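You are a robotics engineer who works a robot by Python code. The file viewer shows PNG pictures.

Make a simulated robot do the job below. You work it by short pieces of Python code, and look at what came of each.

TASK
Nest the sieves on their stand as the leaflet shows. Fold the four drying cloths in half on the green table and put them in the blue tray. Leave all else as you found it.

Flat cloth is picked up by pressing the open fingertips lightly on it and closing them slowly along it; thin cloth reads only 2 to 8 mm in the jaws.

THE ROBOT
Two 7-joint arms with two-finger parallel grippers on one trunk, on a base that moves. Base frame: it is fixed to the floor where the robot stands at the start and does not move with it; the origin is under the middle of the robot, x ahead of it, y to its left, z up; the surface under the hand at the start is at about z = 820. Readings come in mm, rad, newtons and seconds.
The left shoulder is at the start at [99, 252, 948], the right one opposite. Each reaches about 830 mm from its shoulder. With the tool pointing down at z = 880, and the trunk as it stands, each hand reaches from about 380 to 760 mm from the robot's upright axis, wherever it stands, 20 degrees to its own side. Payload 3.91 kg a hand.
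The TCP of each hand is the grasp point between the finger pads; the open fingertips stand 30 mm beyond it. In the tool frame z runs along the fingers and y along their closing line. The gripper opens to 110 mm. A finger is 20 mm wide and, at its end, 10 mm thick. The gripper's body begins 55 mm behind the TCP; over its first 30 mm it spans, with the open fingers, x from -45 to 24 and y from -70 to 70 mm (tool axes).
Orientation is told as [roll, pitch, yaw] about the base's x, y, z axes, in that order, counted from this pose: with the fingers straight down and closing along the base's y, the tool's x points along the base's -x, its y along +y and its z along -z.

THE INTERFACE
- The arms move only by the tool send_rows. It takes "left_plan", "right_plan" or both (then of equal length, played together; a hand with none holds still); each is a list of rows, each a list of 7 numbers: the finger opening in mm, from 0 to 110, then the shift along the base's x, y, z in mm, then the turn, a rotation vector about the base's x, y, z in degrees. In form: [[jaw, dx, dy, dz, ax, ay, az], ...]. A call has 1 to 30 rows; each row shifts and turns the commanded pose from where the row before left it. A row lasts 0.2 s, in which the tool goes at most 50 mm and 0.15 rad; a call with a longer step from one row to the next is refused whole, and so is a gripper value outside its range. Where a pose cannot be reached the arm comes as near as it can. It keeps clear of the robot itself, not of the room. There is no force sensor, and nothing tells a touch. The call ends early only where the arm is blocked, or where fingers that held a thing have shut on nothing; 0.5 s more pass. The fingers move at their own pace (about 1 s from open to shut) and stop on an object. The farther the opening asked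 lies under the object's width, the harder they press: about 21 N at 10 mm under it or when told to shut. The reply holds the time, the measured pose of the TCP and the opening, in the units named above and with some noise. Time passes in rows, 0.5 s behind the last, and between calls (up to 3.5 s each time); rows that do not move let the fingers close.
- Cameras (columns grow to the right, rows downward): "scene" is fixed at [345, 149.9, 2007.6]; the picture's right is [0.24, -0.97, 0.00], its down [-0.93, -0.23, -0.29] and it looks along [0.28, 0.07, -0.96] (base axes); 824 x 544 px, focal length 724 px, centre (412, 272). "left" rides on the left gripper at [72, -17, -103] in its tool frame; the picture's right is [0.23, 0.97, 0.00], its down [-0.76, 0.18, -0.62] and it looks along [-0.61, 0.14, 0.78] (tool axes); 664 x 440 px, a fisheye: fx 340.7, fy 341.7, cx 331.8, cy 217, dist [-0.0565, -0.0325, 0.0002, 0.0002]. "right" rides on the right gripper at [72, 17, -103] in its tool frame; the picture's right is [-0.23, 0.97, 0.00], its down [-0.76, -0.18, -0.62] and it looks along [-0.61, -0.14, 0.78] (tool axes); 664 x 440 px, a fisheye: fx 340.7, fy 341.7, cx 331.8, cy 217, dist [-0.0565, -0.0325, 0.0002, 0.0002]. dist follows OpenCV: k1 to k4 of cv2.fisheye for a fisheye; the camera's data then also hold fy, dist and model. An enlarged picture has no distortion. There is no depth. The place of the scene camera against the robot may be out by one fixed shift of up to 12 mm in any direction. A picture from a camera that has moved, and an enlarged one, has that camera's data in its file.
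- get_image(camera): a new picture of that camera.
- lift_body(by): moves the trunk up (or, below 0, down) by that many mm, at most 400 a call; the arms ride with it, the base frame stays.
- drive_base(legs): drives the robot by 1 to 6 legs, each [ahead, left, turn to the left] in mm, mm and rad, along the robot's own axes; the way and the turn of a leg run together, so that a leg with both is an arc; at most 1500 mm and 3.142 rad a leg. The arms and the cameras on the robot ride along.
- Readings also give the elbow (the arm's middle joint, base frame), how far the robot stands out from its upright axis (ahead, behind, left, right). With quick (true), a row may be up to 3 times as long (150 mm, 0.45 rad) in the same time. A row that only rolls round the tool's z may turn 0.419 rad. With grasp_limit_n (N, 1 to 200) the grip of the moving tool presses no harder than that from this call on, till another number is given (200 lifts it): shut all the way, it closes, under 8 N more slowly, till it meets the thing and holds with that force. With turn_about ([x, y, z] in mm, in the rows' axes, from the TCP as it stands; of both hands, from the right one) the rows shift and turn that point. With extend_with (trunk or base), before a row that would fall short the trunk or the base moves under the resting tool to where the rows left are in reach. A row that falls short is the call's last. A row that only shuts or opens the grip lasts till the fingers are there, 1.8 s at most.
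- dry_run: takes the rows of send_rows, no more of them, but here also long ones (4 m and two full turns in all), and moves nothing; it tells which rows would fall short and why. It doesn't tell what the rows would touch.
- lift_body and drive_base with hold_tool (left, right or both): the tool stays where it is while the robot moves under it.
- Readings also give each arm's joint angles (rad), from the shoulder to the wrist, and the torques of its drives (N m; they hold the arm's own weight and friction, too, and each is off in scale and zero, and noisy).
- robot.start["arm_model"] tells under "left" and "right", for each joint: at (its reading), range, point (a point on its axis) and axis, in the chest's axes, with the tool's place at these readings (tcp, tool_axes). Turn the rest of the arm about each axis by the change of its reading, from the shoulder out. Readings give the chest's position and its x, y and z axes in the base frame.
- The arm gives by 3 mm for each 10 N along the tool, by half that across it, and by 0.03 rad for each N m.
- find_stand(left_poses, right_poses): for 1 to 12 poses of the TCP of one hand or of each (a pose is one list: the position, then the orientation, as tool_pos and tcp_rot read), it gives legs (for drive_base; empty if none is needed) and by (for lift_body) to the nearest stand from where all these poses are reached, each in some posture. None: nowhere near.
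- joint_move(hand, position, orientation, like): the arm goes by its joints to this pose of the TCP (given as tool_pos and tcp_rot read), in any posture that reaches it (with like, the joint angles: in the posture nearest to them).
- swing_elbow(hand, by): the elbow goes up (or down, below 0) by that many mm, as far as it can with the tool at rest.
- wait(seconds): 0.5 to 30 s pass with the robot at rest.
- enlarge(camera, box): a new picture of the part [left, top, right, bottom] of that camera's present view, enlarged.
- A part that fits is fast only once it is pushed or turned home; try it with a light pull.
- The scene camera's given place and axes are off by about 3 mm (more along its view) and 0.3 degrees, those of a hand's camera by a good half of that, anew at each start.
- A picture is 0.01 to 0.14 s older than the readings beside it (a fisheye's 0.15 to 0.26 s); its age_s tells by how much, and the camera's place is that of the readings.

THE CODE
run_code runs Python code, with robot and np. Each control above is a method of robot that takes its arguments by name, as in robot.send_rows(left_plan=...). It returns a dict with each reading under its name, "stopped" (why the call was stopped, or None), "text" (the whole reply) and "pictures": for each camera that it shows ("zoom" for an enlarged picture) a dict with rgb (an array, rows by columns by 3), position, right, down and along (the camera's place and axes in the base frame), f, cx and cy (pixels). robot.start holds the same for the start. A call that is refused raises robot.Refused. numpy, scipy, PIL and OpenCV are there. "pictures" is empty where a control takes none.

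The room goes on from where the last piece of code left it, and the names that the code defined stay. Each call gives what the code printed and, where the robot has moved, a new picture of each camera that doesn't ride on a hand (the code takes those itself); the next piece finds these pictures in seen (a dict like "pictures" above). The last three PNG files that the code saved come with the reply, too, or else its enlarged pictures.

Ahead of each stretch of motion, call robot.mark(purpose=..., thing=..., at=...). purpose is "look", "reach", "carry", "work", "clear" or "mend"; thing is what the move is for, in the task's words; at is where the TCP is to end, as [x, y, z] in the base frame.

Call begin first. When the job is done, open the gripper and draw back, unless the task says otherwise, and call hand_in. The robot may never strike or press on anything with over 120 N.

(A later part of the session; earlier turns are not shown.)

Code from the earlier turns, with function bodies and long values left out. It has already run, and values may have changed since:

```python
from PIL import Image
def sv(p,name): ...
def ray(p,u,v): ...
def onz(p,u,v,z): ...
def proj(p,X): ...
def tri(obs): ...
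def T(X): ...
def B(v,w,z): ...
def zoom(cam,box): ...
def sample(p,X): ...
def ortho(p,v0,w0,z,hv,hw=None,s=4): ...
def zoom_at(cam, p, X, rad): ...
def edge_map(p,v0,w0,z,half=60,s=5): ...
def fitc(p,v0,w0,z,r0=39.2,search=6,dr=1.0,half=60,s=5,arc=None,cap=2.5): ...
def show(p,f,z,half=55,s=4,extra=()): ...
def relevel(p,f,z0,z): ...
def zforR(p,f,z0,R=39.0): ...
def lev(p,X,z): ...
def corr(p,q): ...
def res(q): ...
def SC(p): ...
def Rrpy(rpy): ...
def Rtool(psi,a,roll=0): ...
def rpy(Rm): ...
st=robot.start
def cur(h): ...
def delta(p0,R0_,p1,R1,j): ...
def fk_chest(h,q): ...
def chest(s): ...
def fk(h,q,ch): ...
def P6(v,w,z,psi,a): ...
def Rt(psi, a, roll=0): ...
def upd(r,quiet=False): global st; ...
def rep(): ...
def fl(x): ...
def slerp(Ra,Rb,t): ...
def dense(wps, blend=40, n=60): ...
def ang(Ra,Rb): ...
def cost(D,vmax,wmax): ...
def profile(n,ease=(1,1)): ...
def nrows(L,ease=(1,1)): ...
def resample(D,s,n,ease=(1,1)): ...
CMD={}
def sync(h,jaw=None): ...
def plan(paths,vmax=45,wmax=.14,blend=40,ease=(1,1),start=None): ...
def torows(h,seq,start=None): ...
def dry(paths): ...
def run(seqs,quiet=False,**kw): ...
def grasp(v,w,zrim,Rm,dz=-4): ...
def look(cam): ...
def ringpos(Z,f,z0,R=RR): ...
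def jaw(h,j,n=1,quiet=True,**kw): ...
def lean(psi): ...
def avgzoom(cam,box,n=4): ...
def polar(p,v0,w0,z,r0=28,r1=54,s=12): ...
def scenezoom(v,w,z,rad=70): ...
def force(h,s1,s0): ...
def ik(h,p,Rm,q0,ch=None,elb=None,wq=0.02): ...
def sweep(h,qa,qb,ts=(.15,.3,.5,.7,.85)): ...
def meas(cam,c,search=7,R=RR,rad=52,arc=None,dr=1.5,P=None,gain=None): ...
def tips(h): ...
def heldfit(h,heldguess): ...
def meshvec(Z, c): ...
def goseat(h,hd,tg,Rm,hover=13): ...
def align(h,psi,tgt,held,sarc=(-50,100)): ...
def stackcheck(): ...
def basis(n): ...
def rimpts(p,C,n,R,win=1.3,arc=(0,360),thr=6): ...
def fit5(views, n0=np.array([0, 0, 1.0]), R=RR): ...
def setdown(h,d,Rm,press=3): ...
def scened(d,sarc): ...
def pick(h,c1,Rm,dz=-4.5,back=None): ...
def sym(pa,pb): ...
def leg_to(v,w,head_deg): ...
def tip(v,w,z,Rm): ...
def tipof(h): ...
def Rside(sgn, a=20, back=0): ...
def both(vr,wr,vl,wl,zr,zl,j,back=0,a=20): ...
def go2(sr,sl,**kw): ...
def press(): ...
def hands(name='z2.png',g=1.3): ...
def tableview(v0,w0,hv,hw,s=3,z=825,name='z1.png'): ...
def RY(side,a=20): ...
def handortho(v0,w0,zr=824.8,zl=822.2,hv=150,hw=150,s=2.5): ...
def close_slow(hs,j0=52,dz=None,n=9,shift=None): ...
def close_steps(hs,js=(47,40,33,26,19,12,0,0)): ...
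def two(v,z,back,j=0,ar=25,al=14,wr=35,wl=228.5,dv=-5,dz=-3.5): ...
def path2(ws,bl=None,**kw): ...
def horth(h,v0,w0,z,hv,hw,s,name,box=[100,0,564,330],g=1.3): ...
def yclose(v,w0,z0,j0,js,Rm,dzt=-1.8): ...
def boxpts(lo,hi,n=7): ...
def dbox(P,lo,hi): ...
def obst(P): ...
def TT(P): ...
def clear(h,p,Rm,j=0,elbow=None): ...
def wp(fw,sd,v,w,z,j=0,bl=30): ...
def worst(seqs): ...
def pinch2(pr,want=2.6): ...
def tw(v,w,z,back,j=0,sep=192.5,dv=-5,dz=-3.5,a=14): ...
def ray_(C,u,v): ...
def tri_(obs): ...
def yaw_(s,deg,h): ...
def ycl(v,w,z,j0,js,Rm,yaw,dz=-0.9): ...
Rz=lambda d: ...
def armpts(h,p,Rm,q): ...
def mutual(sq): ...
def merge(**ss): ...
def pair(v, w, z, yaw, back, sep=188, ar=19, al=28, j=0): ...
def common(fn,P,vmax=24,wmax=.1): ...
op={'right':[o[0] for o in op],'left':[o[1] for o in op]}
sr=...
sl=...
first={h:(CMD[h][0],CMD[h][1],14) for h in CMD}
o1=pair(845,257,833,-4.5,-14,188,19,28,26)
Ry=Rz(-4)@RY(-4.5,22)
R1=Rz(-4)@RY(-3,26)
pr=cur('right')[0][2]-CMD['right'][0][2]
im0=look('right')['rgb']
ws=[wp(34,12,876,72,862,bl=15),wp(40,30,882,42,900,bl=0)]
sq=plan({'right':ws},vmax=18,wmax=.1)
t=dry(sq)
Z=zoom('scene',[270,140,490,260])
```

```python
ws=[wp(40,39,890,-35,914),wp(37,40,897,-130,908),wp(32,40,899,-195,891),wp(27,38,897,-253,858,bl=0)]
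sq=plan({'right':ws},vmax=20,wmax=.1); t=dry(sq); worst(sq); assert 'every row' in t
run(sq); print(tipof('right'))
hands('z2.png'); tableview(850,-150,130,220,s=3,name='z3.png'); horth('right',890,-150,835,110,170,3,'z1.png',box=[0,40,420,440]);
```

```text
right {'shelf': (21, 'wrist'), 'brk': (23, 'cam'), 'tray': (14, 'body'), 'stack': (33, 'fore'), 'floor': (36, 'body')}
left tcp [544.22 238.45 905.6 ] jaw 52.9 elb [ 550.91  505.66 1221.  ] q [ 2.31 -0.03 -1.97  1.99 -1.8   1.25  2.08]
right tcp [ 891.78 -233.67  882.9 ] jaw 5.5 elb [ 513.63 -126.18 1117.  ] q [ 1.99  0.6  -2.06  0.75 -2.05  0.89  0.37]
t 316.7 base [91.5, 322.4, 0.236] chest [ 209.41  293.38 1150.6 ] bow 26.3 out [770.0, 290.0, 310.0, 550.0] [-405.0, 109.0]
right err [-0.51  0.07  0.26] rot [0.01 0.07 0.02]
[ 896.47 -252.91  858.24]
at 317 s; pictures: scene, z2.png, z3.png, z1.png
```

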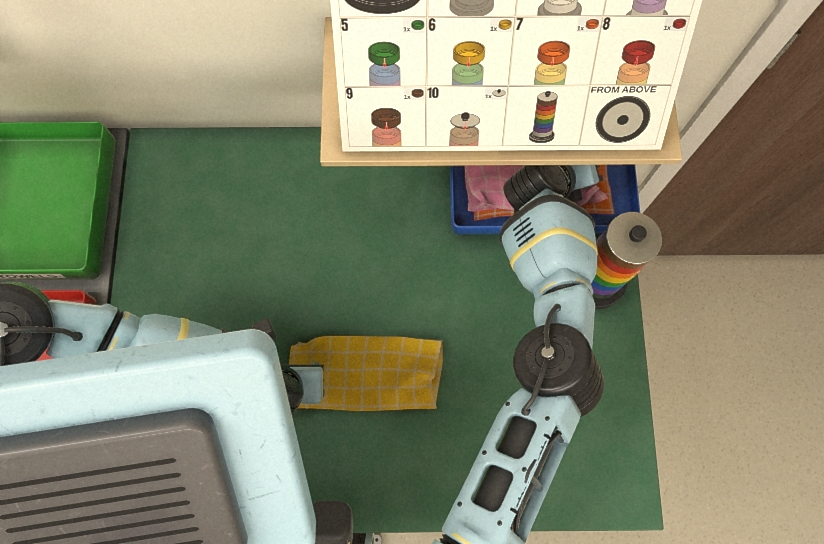

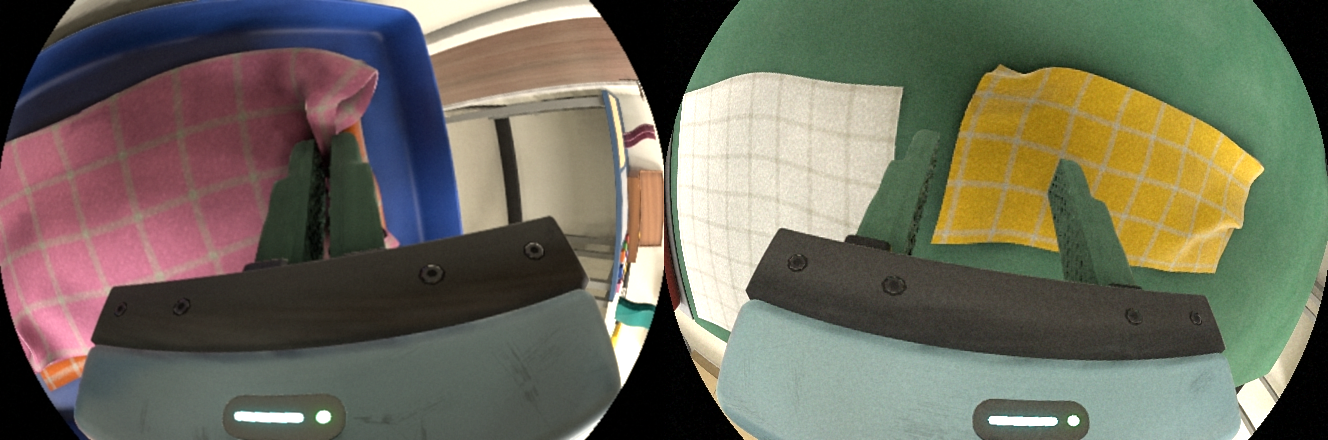

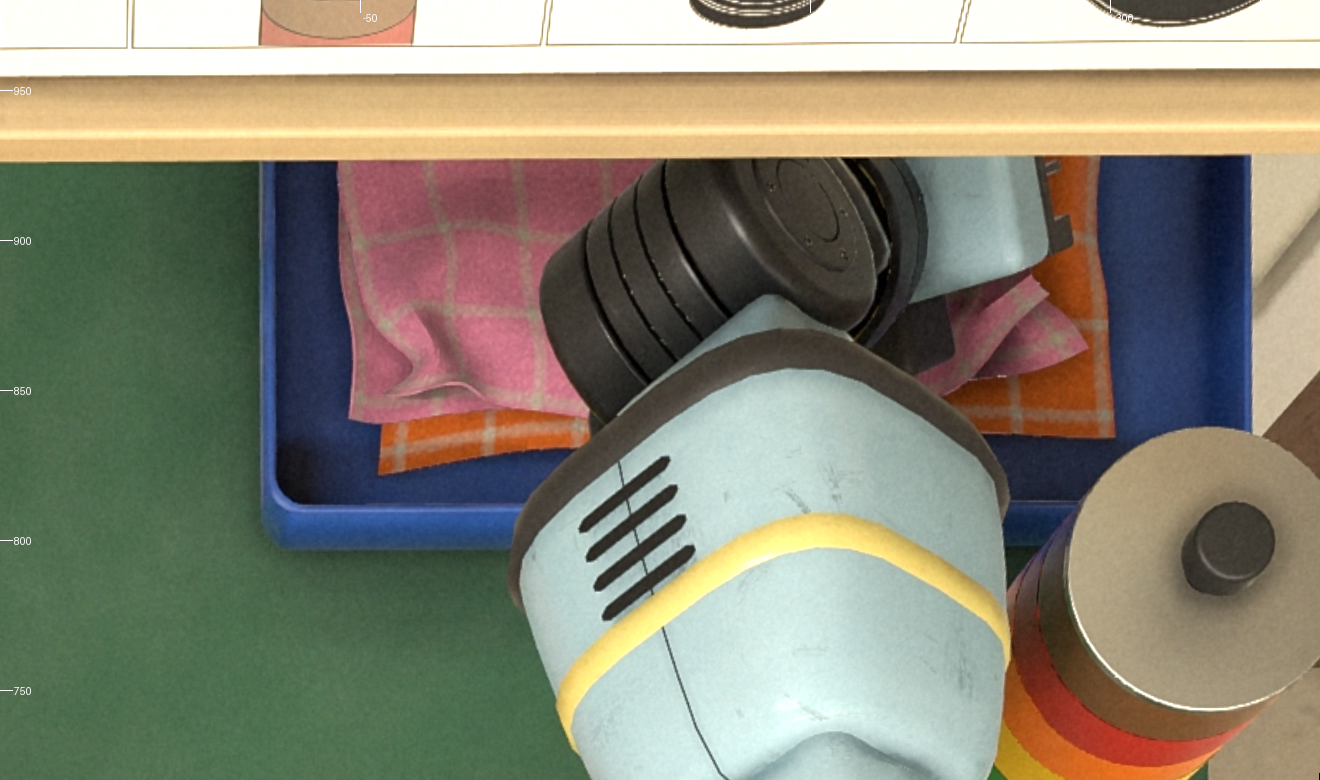

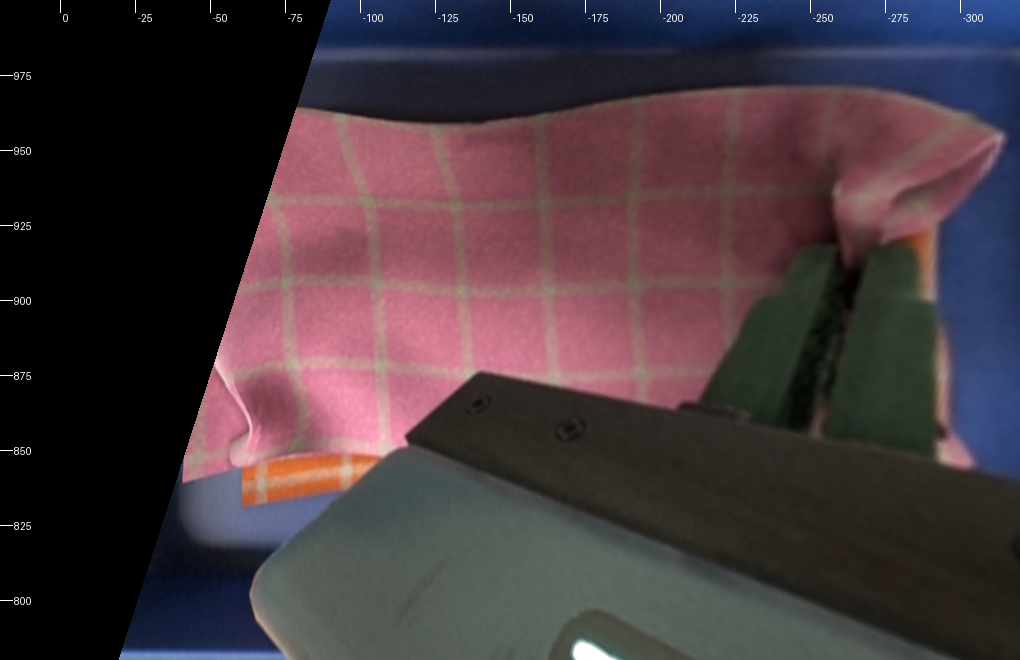

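```python
p0,R0,_=CMD['right']
sr=plan({'right':[wp(31,38,897,-241,890,32,12),wp(38,36,885,-120,910,32,40),wp(34,14,770,0,915,44,60),wp(20,0,548,26,868,54,0)]},vmax=40,wmax=.13,start={'right':(p0,R0,32)})['right']
sq={'right':[(p0,R0,32)]+list(sr)}; t=dry(sq); m=mutual(sq); print(len(sq['right']),t,min(m)); worst(sq); assert 'every row' in t and min(m)>30
robot.mark(purpose='clear',thing='pink drying cloth',at=fl(sq['right'][-1][0]))
run(sq); print(tipof('right'),tipof('left'))
tableview(850,-160,110,200,s=3.2,name='z3.png'); hands('z2.png'); handortho(560,130,827,823,hv=90,hw=150,s=2.6);
```

```text
16 every row is in reach 72
right {'shelf': (18, 'wrist'), 'brk': (61, 'body'), 'tray': (14, 'body'), 'stack': (32, 'fore'), 'floor': (36, 'body')}
left tcp [544.17 238.25 905.4 ] jaw 52.9 elb [ 550.91  505.66 1221.  ] q [ 2.31 -0.03 -1.97  1.99 -1.81  1.25  2.08]
right tcp [546.35  26.43 899.8 ] jaw 55.0 elb [ 381.05 -253.98 1157.  ] q [ 2.21  1.16 -2.04  2.48 -2.12  1.26  1.42]
t 321.0 base [91.5, 322.4, 0.236] chest [ 209.29  293.31 1150.5 ] bow 26.3 out [460.0, 290.0, 310.0, 610.0] [-405.0, 109.0]
right err [-0.79  0.43  0.19] rot [-0.13  0.09 -0.15]
[547.15  26.36 868.19] [545.09 238.25 873.79]
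at 321 s; pictures: scene, z3.png, z2.png, z1.png
```

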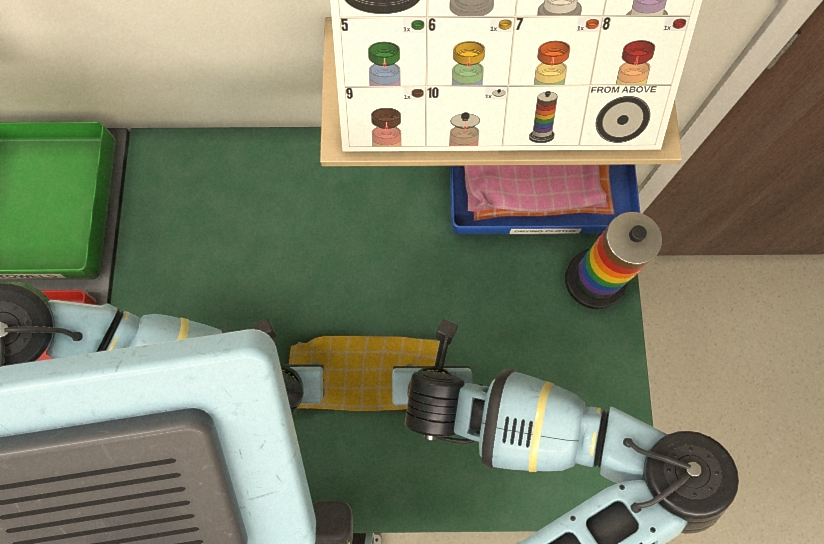

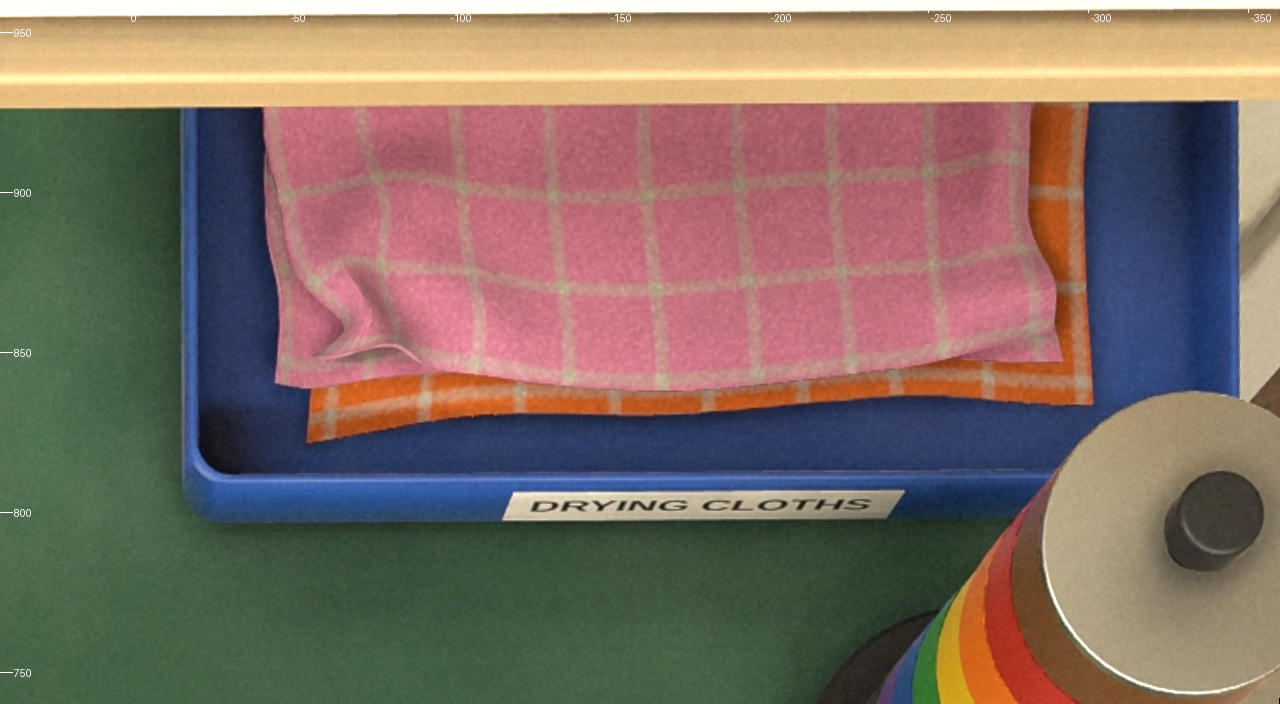

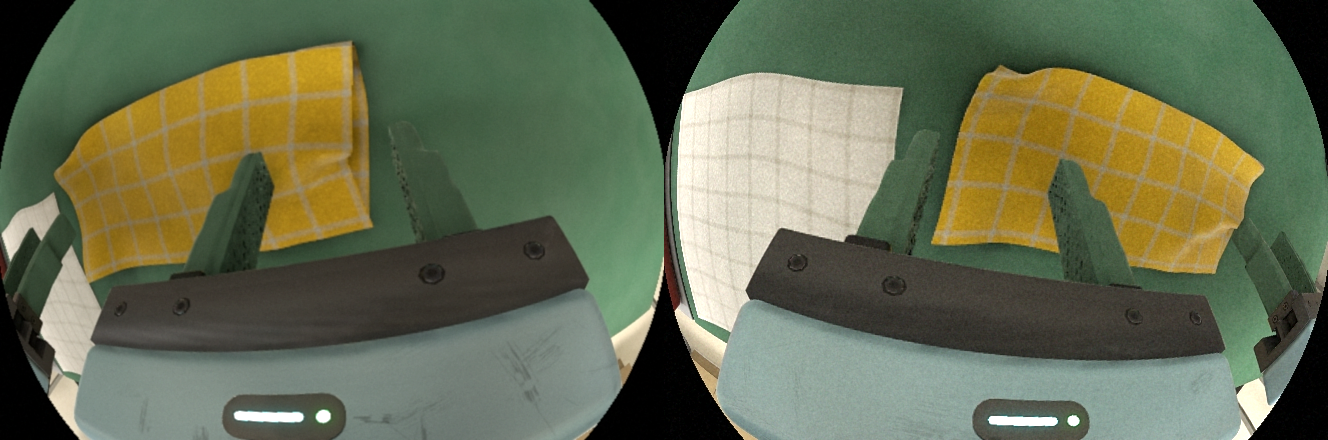

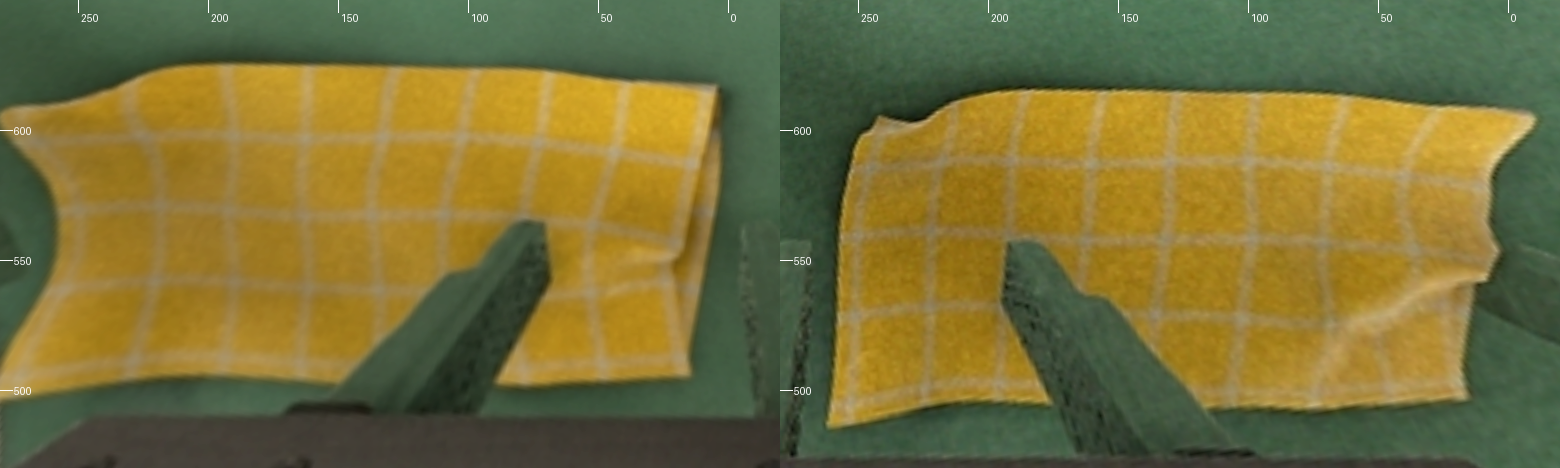

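```python
A=Rz(-5)@RY(-4.5,20); Bm=Rz(-2)@RY(4.5,20)
sq=plan({'right':[(tip(564,30,842,A),A,54,8),(tip(565,30,822.2,A),A,54,0)],'left':[(tip(558,235,842,Bm),Bm,52,8),(tip(559,235.5,818.2,Bm),Bm,52,0)]},vmax=13,wmax=.08)
t=dry(sq); m=mutual(sq); print(len(sq['left']),t,m); assert 'every row' in t and min(m)>20
s_free=st
robot.mark(purpose='reach',thing='yellow drying cloth',at=fl(sq['right'][-1][0]))
run(sq,quiet=True); pr=press(); hands('z2.png')
```

```text
7 every row is in reach [72, 73, 74, 74, 74, 74, 74]
right tip [564.65  30.37 823.78] pressed 1.6 force [ 3.42  0.86 -1.13] jaw 55.1
left tip [558.72 235.51 820.89] pressed 2.7 force [ 2.28 -0.32  0.53] jaw 52.9
at 323 s; pictures: scene, z2.png
```

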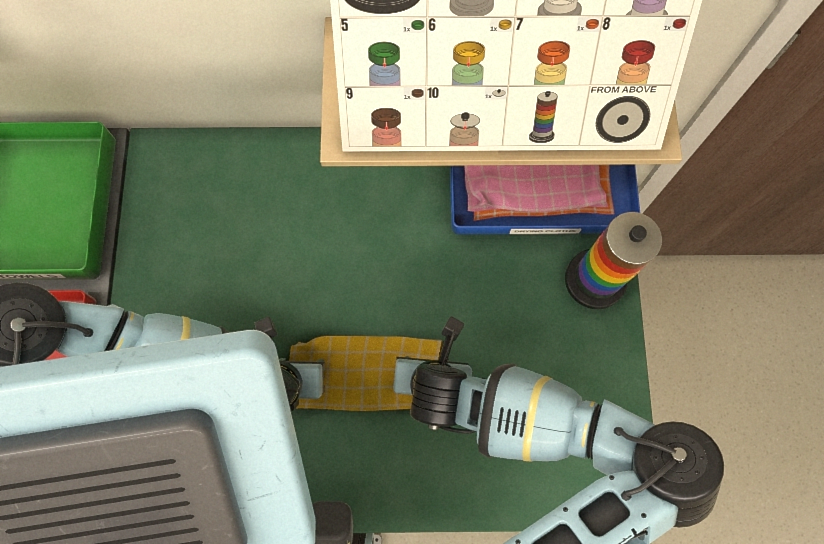

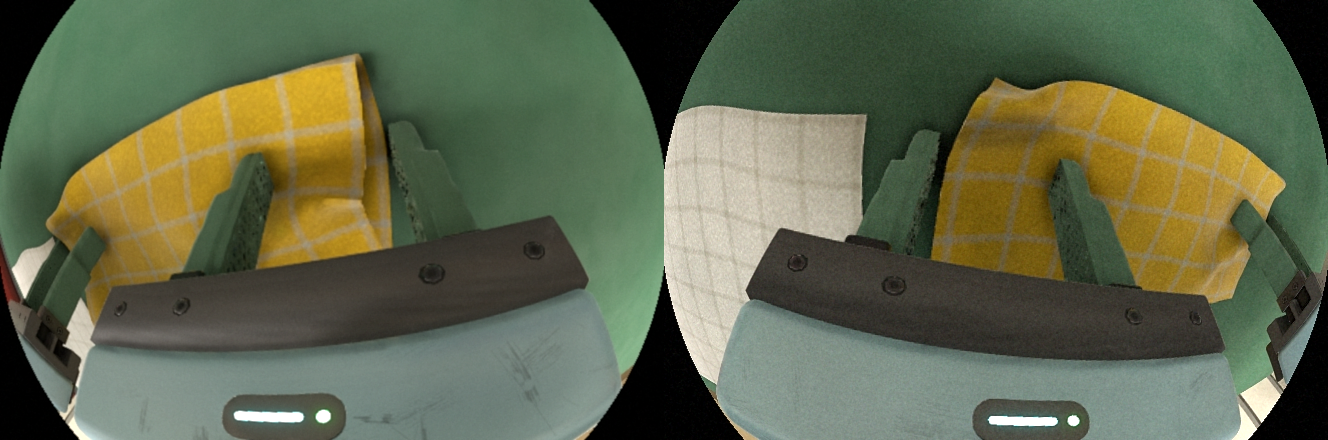

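```python
js=[50,46,42,38,34,30,26,22,18,14,8,0,0]
sq={'right':ycl(565,30,821.5,54,js,A,-5,dz=-1.1),'left':ycl(559,235.5,816.9,52,js,Bm,178,dz=-1.1)}
run(sq,quiet=True); pr=press(); hands('z2.png'); handortho(560,130,827,823,hv=90,hw=150,s=2.6);
```

```text
right tip [565.53  49.59 822.2 ] pressed 1.8 force [ 5.32  1.08 -1.77] jaw 12.3
left tip [557.63 217.12 820.29] pressed 4.5 force [-0.35  2.56  6.96] jaw 2.9
at 326 s; pictures: scene, z2.png, z1.png
```

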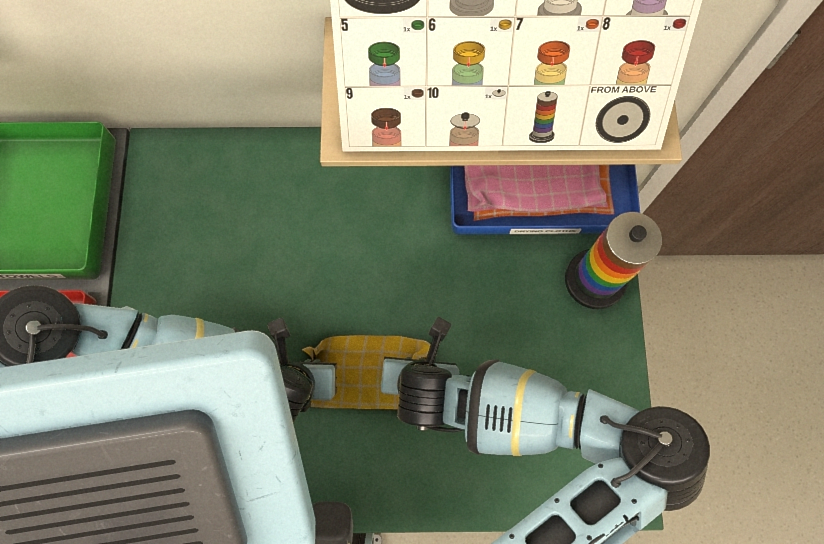

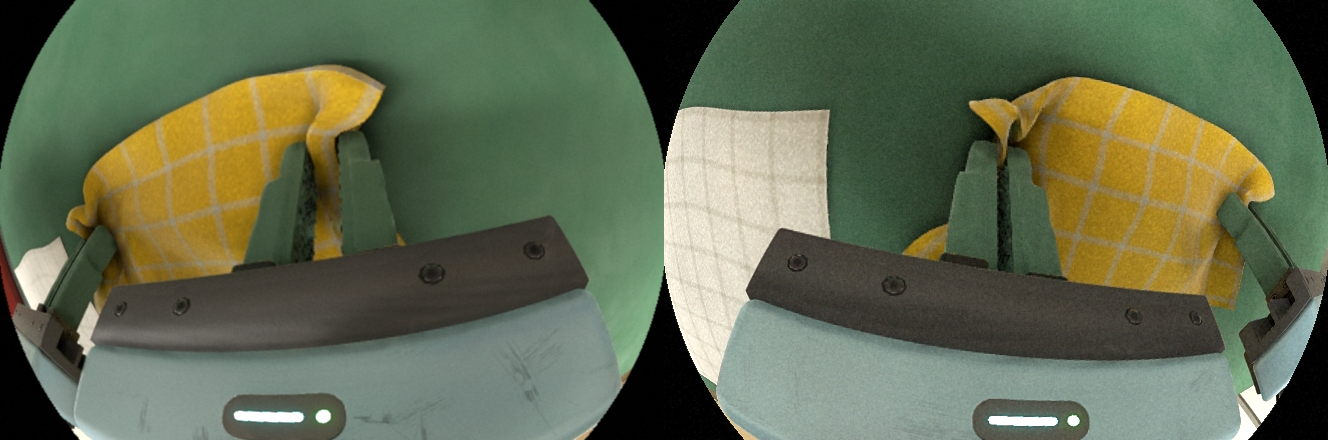

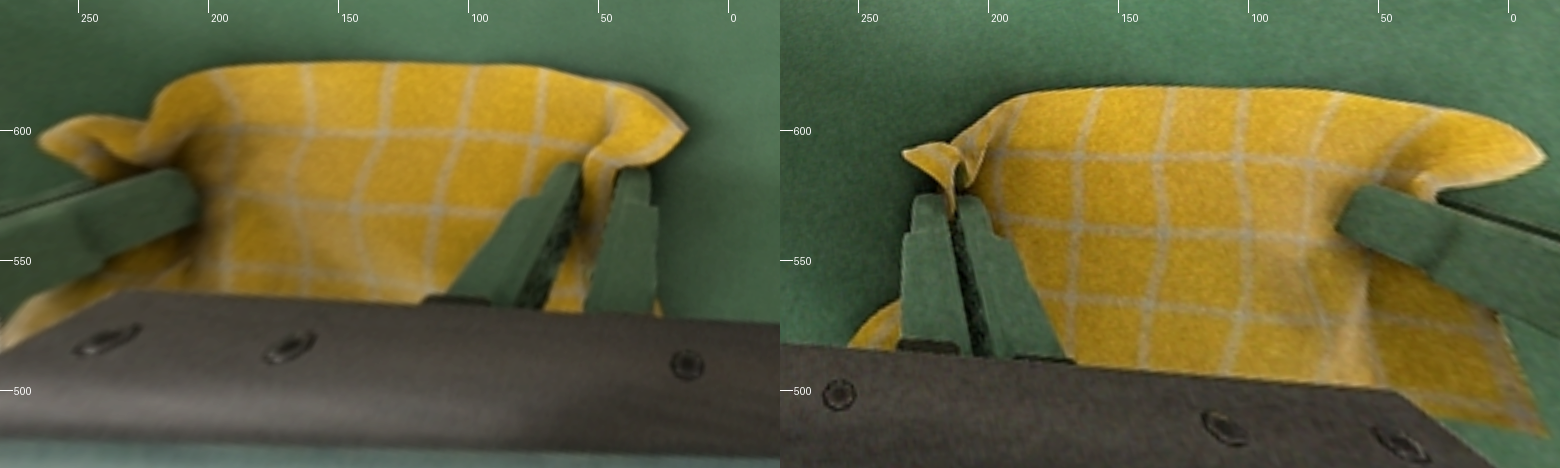

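```python
def ypair(v,w,z,fw,sep=167.5,dv=8,sd=0,j=0,jl=None):
    # v,w: left tip in its own frame
    A=Rz(-4)@RY(-3+sd,fw); Bm=Rz(-2)@RY(3,fw)
    return (tip(v+dv,w-sep,z+4,A),A,j),(tip(v,w,z,Bm),Bm,j if jl is None else jl)
Z0=tableview(560,130,110,170,s=3,name='z1.png')
sq=common(ypair,[(557.6,217,819,20),(566,218,827,20),(600,221,828,20)],vmax=14)
robot.mark(purpose='carry',thing='yellow drying cloth',at=fl(ypair(877,240,828,24)[0][0]))
run(sq); tableview(600,130,110,170,s=3,name='z3.png'); hands('z2.png')
```

```text
left tcp [599.31 222.55 861.7 ] jaw 2.7 elb [ 557.87  505.9  1184.9 ] q [ 2.2  -0.03 -2.04  1.79 -1.89  1.11  1.93]
right tcp [606.34  52.37 864.1 ] jaw 12.3 elb [ 432.39 -221.35 1148.  ] q [ 2.12  0.98 -2.03  2.25 -2.14  1.14  1.5 ]
t 327.5 base [91.5, 322.4, 0.236] chest [ 209.12  293.04 1150.8 ] bow 26.3 out [500.0, 290.0, 320.0, 580.0] [-405.0, 109.0]
right err [-0.69  0.46  0.53] rot [ 0.19  0.29 -0.04]
left err [ 0.12 -0.14  2.13] rot [ 0.02 -0.14  0.04]
at 328 s; pictures: scene, z1.png, z3.png, z2.png
```

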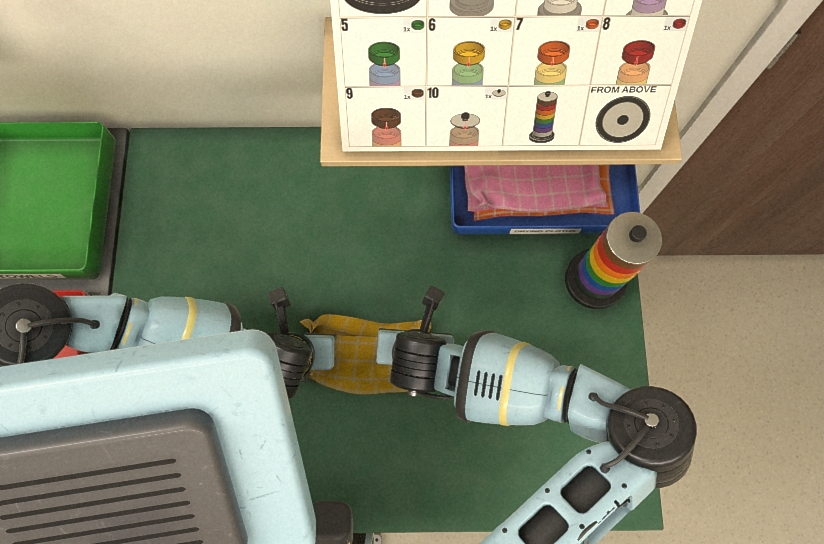

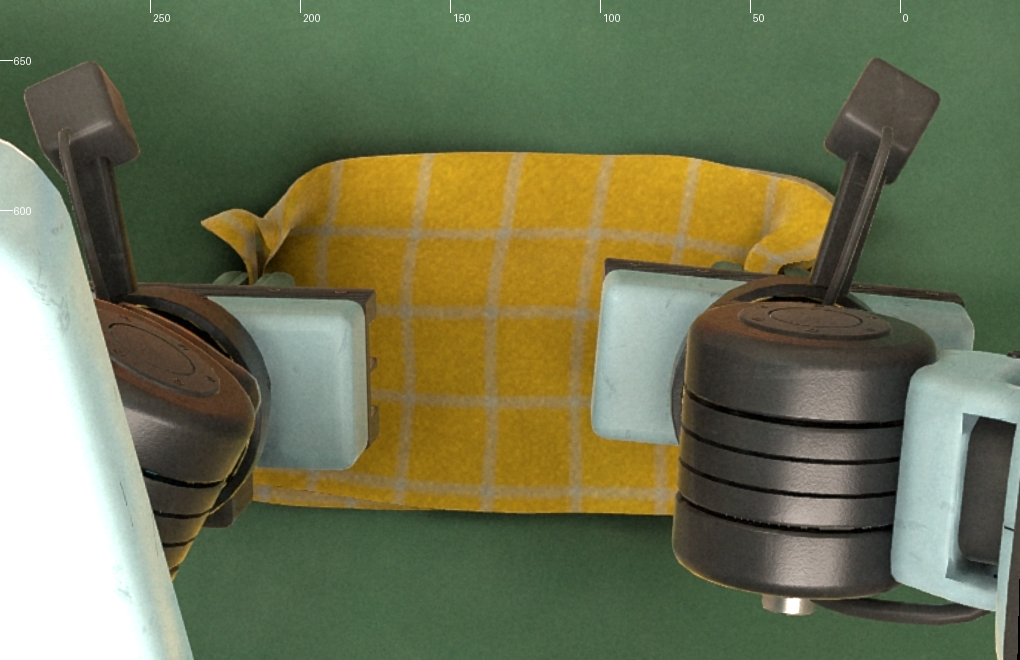

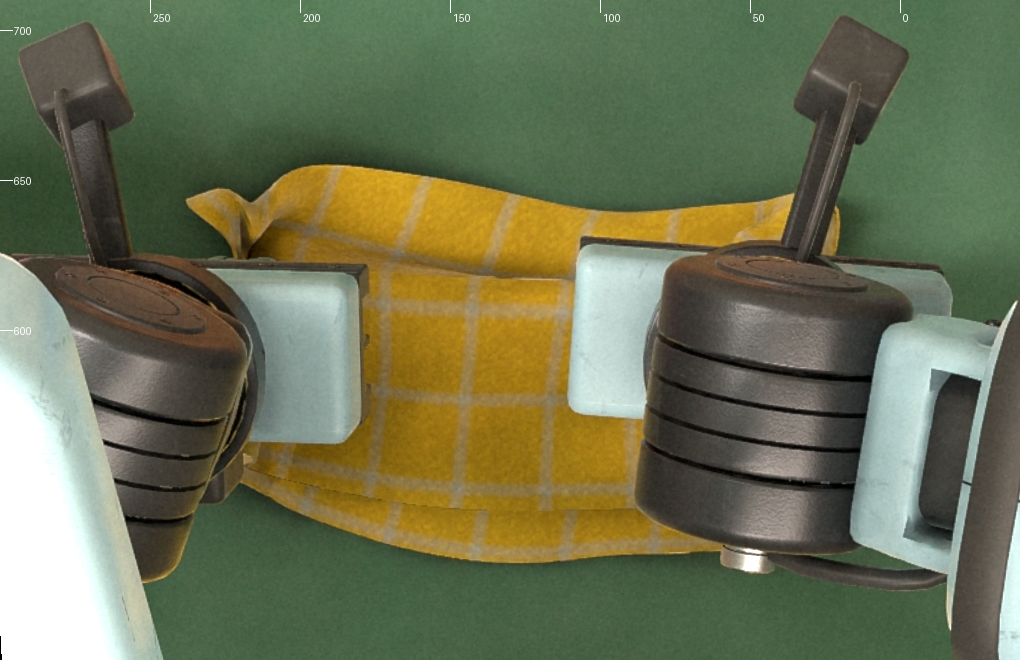

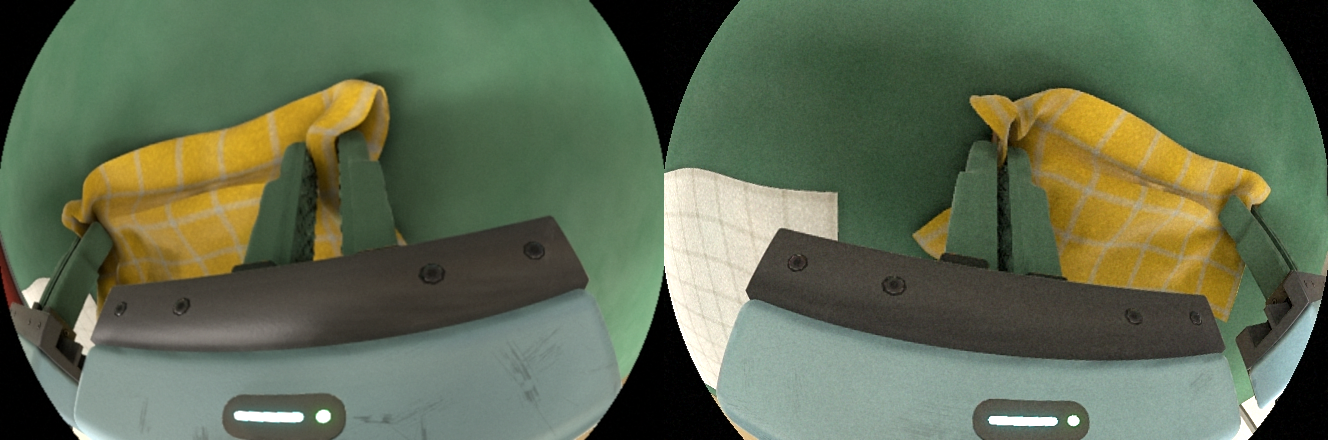

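```python
sq=common(ypair,[(600,221,828,20),(590,220.5,828,20),(579,220,824,20)],vmax=10)
robot.mark(purpose='mend',thing='yellow drying cloth',at=fl(sq['right'][-1][0]))
run(sq); tableview(580,130,110,170,s=3,name='z3.png'); hands('z2.png')
```

```text
left tcp [578.72 221.36 858.  ] jaw 2.7 elb [ 556.62  500.85 1183.1 ] q [ 2.2  -0.05 -2.04  1.84 -1.92  1.13  2.  ]
right tcp [585.72  51.5  860.2 ] jaw 12.3 elb [ 424.79 -227.92 1142.1 ] q [ 2.1   1.01 -2.04  2.32 -2.19  1.16  1.54]
t 328.7 base [91.5, 322.4, 0.236] chest [ 209.24  293.12 1150.8 ] bow 26.3 out [480.0, 290.0, 320.0, 590.0] [-405.0, 109.0]
right err [-0.3   0.59  0.63] rot [ 0.19  0.29 -0.04]
left err [ 0.53 -0.33  2.43] rot [ 0.02 -0.14  0.04]
at 329 s; pictures: scene, z3.png, z2.png
```

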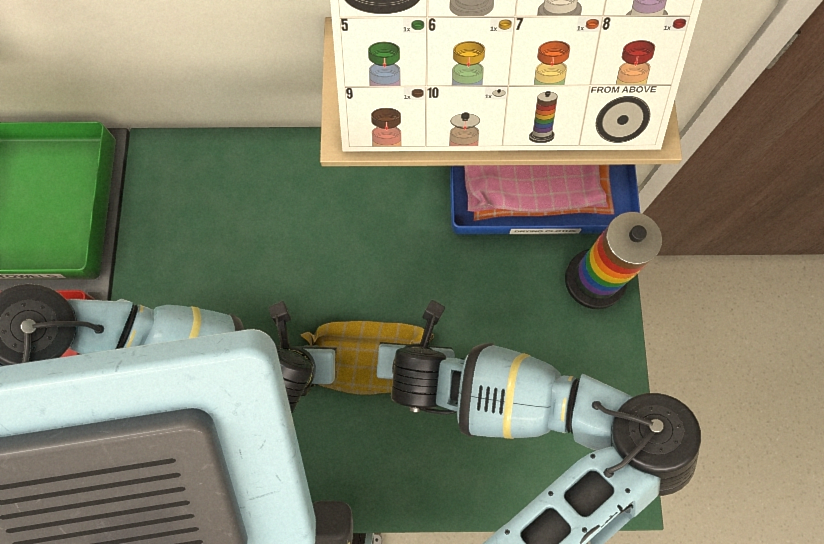

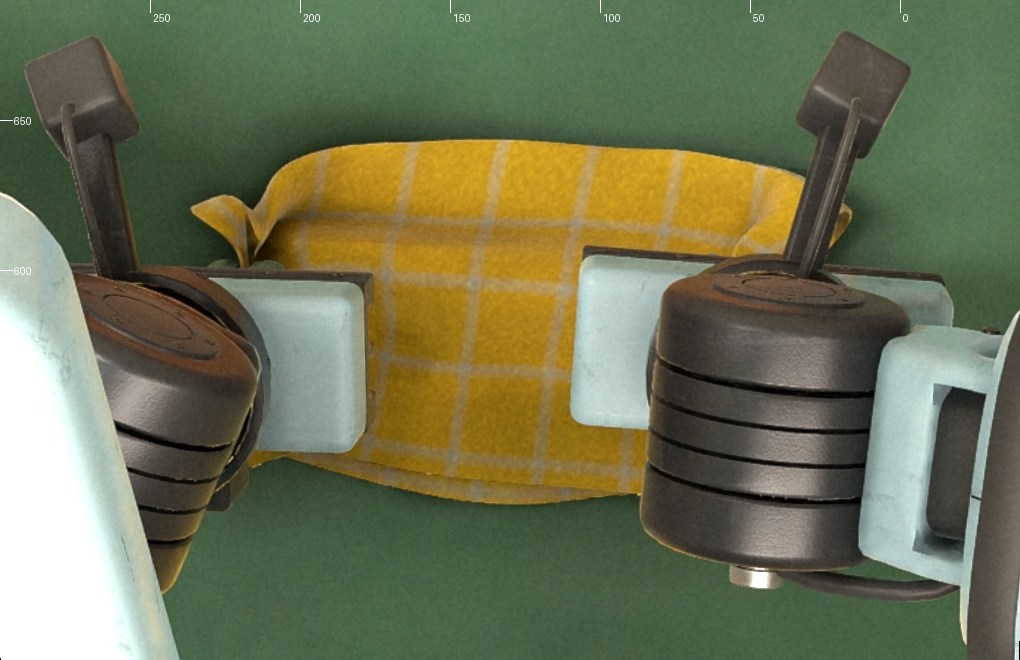

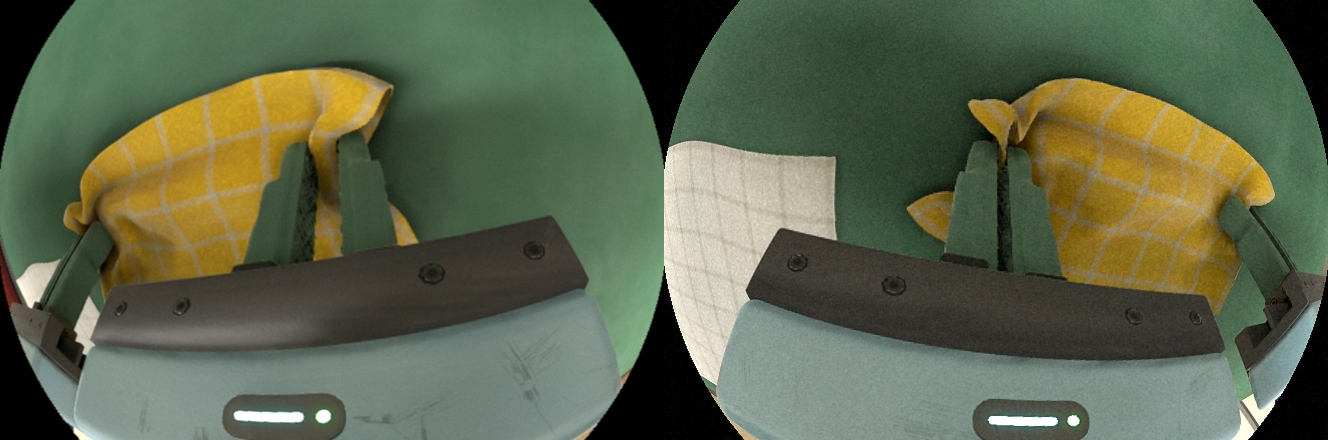

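```python
p0,R0,_=CMD['right']; v0,w0=587,52.5
sq={'right':[(p0,R0,22),(tip(v0-1,w0-9,828,R0),R0,36),(tip(v0-1.5,w0-17,830,R0),R0,46),(tip(v0-2,w0-20,842,R0),R0,44),(tip(v0-2,w0-21,850,R0),R0,42)]}
robot.mark(purpose='mend',thing='yellow drying cloth',at=fl(sq['right'][-1][0]))
run(sq); hands('z2.png'); horth('right',580,70,826,90,100,4.5,'z1.png',box=[100,20,500,320],g=1.1);
```

```text
left tcp [578.84 221.43 857.9 ] jaw 2.7 elb [ 556.62  500.85 1183.1 ] q [ 2.2  -0.05 -2.04  1.84 -1.92  1.13  2.  ]
right tcp [583.35  30.25 881.9 ] jaw 41.6 elb [ 399.04 -244.11 1153.  ] q [ 2.17  1.1  -2.04  2.35 -2.12  1.16  1.46]
t 330.6 base [91.5, 322.4, 0.236] chest [ 209.24  293.12 1150.8 ] bow 26.3 out [470.0, 290.0, 320.0, 600.0] [-405.0, 109.0]
right err [-0.67  0.34  0.33] rot [ 0.15  0.17 -0.06]
at 331 s; pictures: scene, z2.png, z1.png
```

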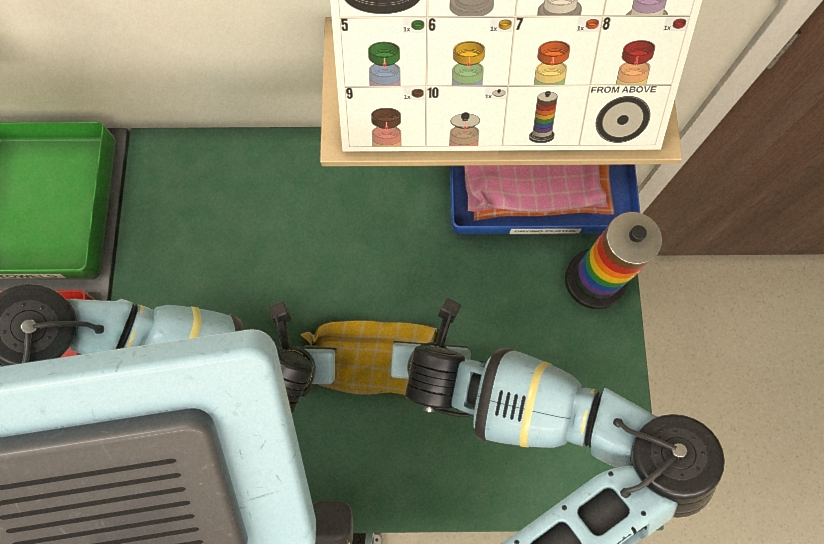

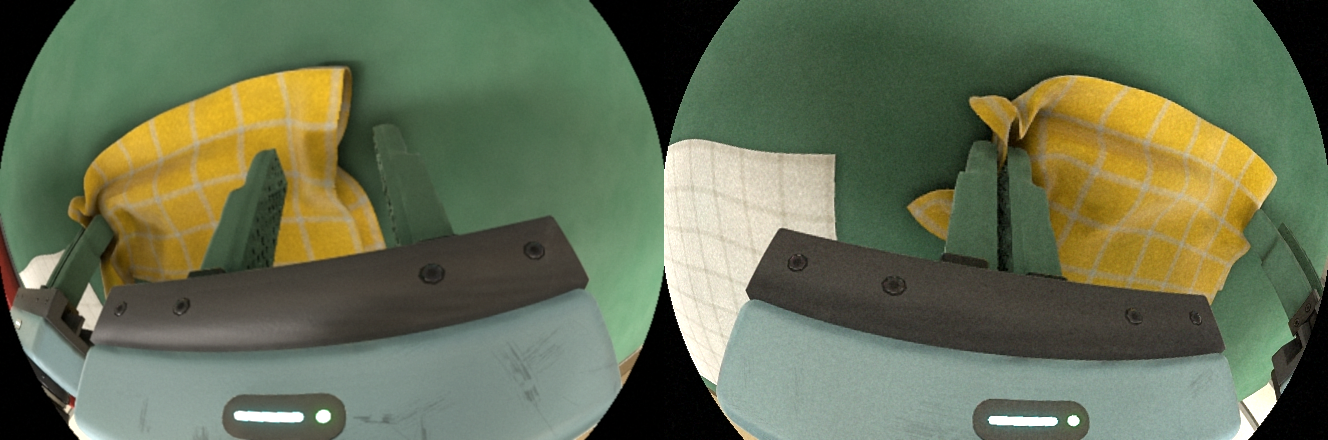

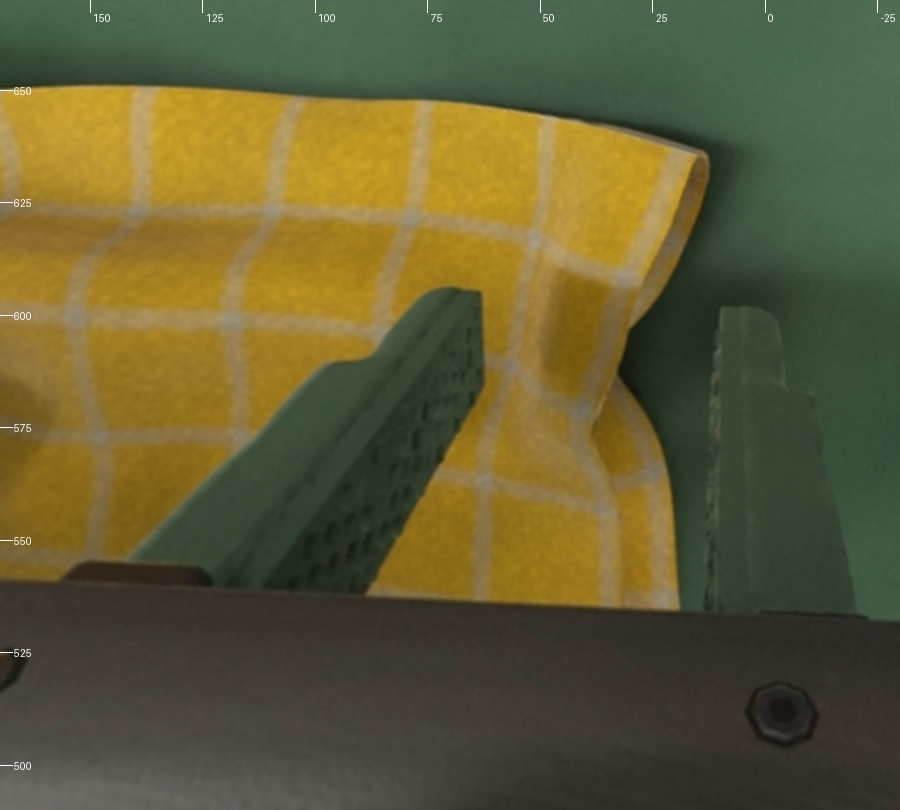

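```python
A=Rz(-5)@RY(-6,20); s_free=st
sq=plan({'right':[(tip(579,26,836,A),A,38,5),(tip(579,26,821.6,A),A,38,0)]},vmax=12,wmax=.08)
robot.mark(purpose='mend',thing='yellow drying cloth',at=fl(sq['right'][-1][0]))
run(sq,quiet=True); pr=cur('right')[0][2]-CMD['right'][0][2]; print(tipof('right'),'pressed',pr)
hands('z2.png'); horth('right',580,70,826,90,100,4.5,'z1.png',box=[100,20,500,320],g=1.1);
```

```text
[578.3   26.24 824.05] pressed 2.462188199428738
at 332 s; pictures: scene, z2.png, z1.png
```

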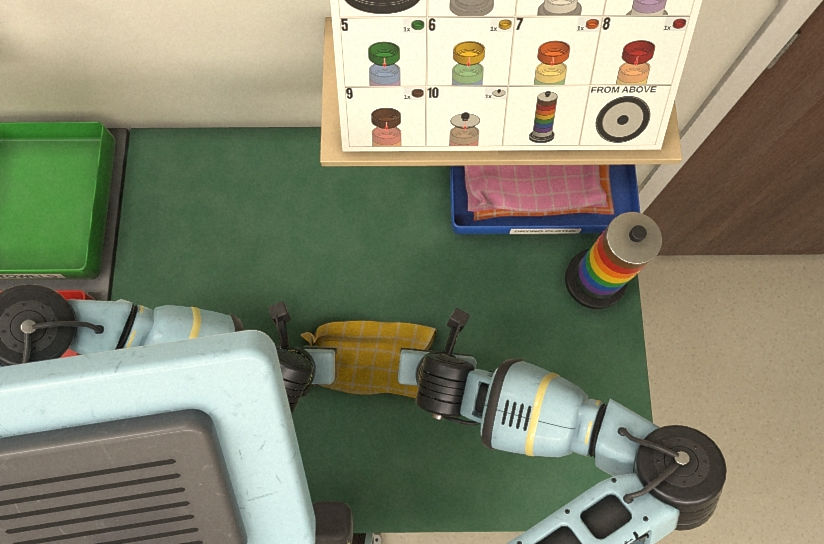

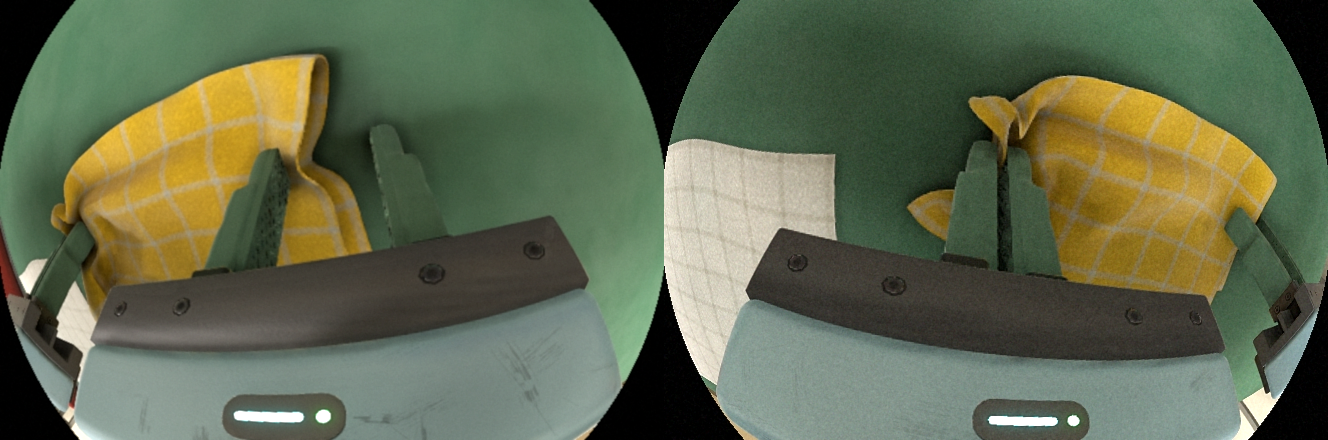

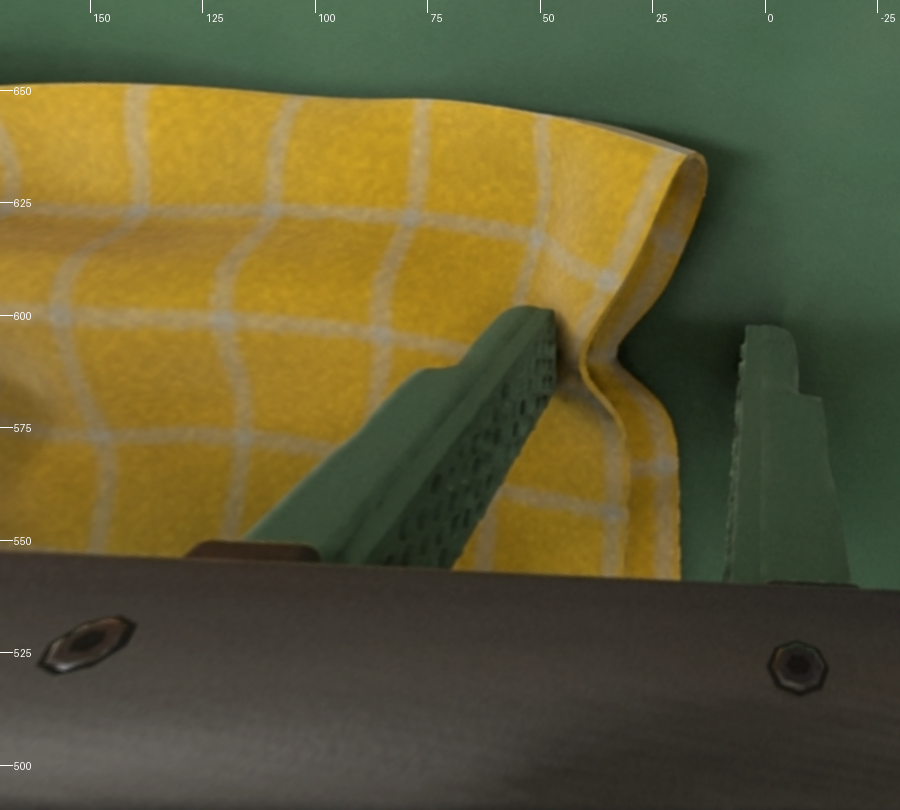

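```python
def ycl2(v,w,z,j0,js,Rm,yaw,dz=-1.0,k=.9):
    c,s=np.cos(np.radians(yaw)),np.sin(np.radians(yaw)); out=[]
    for j in js:
        d=(j0-max(j,6))/2*k
        out.append((tip(v-s*d,w+c*d,z+dz*min(1,(j0-j)/10),Rm),Rm,j))
    return out
run({'right':ycl2(579,26,821.6,38,[34,30,26,22,18,14,8,0,0],A,-5)}); print(tipof('right'))
hands('z2.png'); horth('right',580,70,826,90,100,4.5,'z1.png',box=[100,20,500,320],g=1.1);
```

```text
left tcp [578.53 221.4  858.1 ] jaw 2.7 elb [ 556.62  500.85 1183.1 ] q [ 2.2  -0.05 -2.04  1.84 -1.92  1.13  2.  ]
right tcp [578.41  37.76 854.4 ] jaw 4.3 elb [ 400.21 -243.16 1135.8 ] q [ 2.08  1.1  -2.04  2.33 -2.23  1.1   1.52]
t 338.7 base [91.5, 322.4, 0.236] chest [ 208.81  293.02 1150.9 ] bow 26.3 out [470.0, 290.0, 320.0, 600.0] [-405.0, 109.0]
right err [-0.7   0.63  2.36] rot [ 0.21 -0.09 -0.03]
[579.63  41.07 822.98]
at 339 s; pictures: scene, z2.png, z1.png
```

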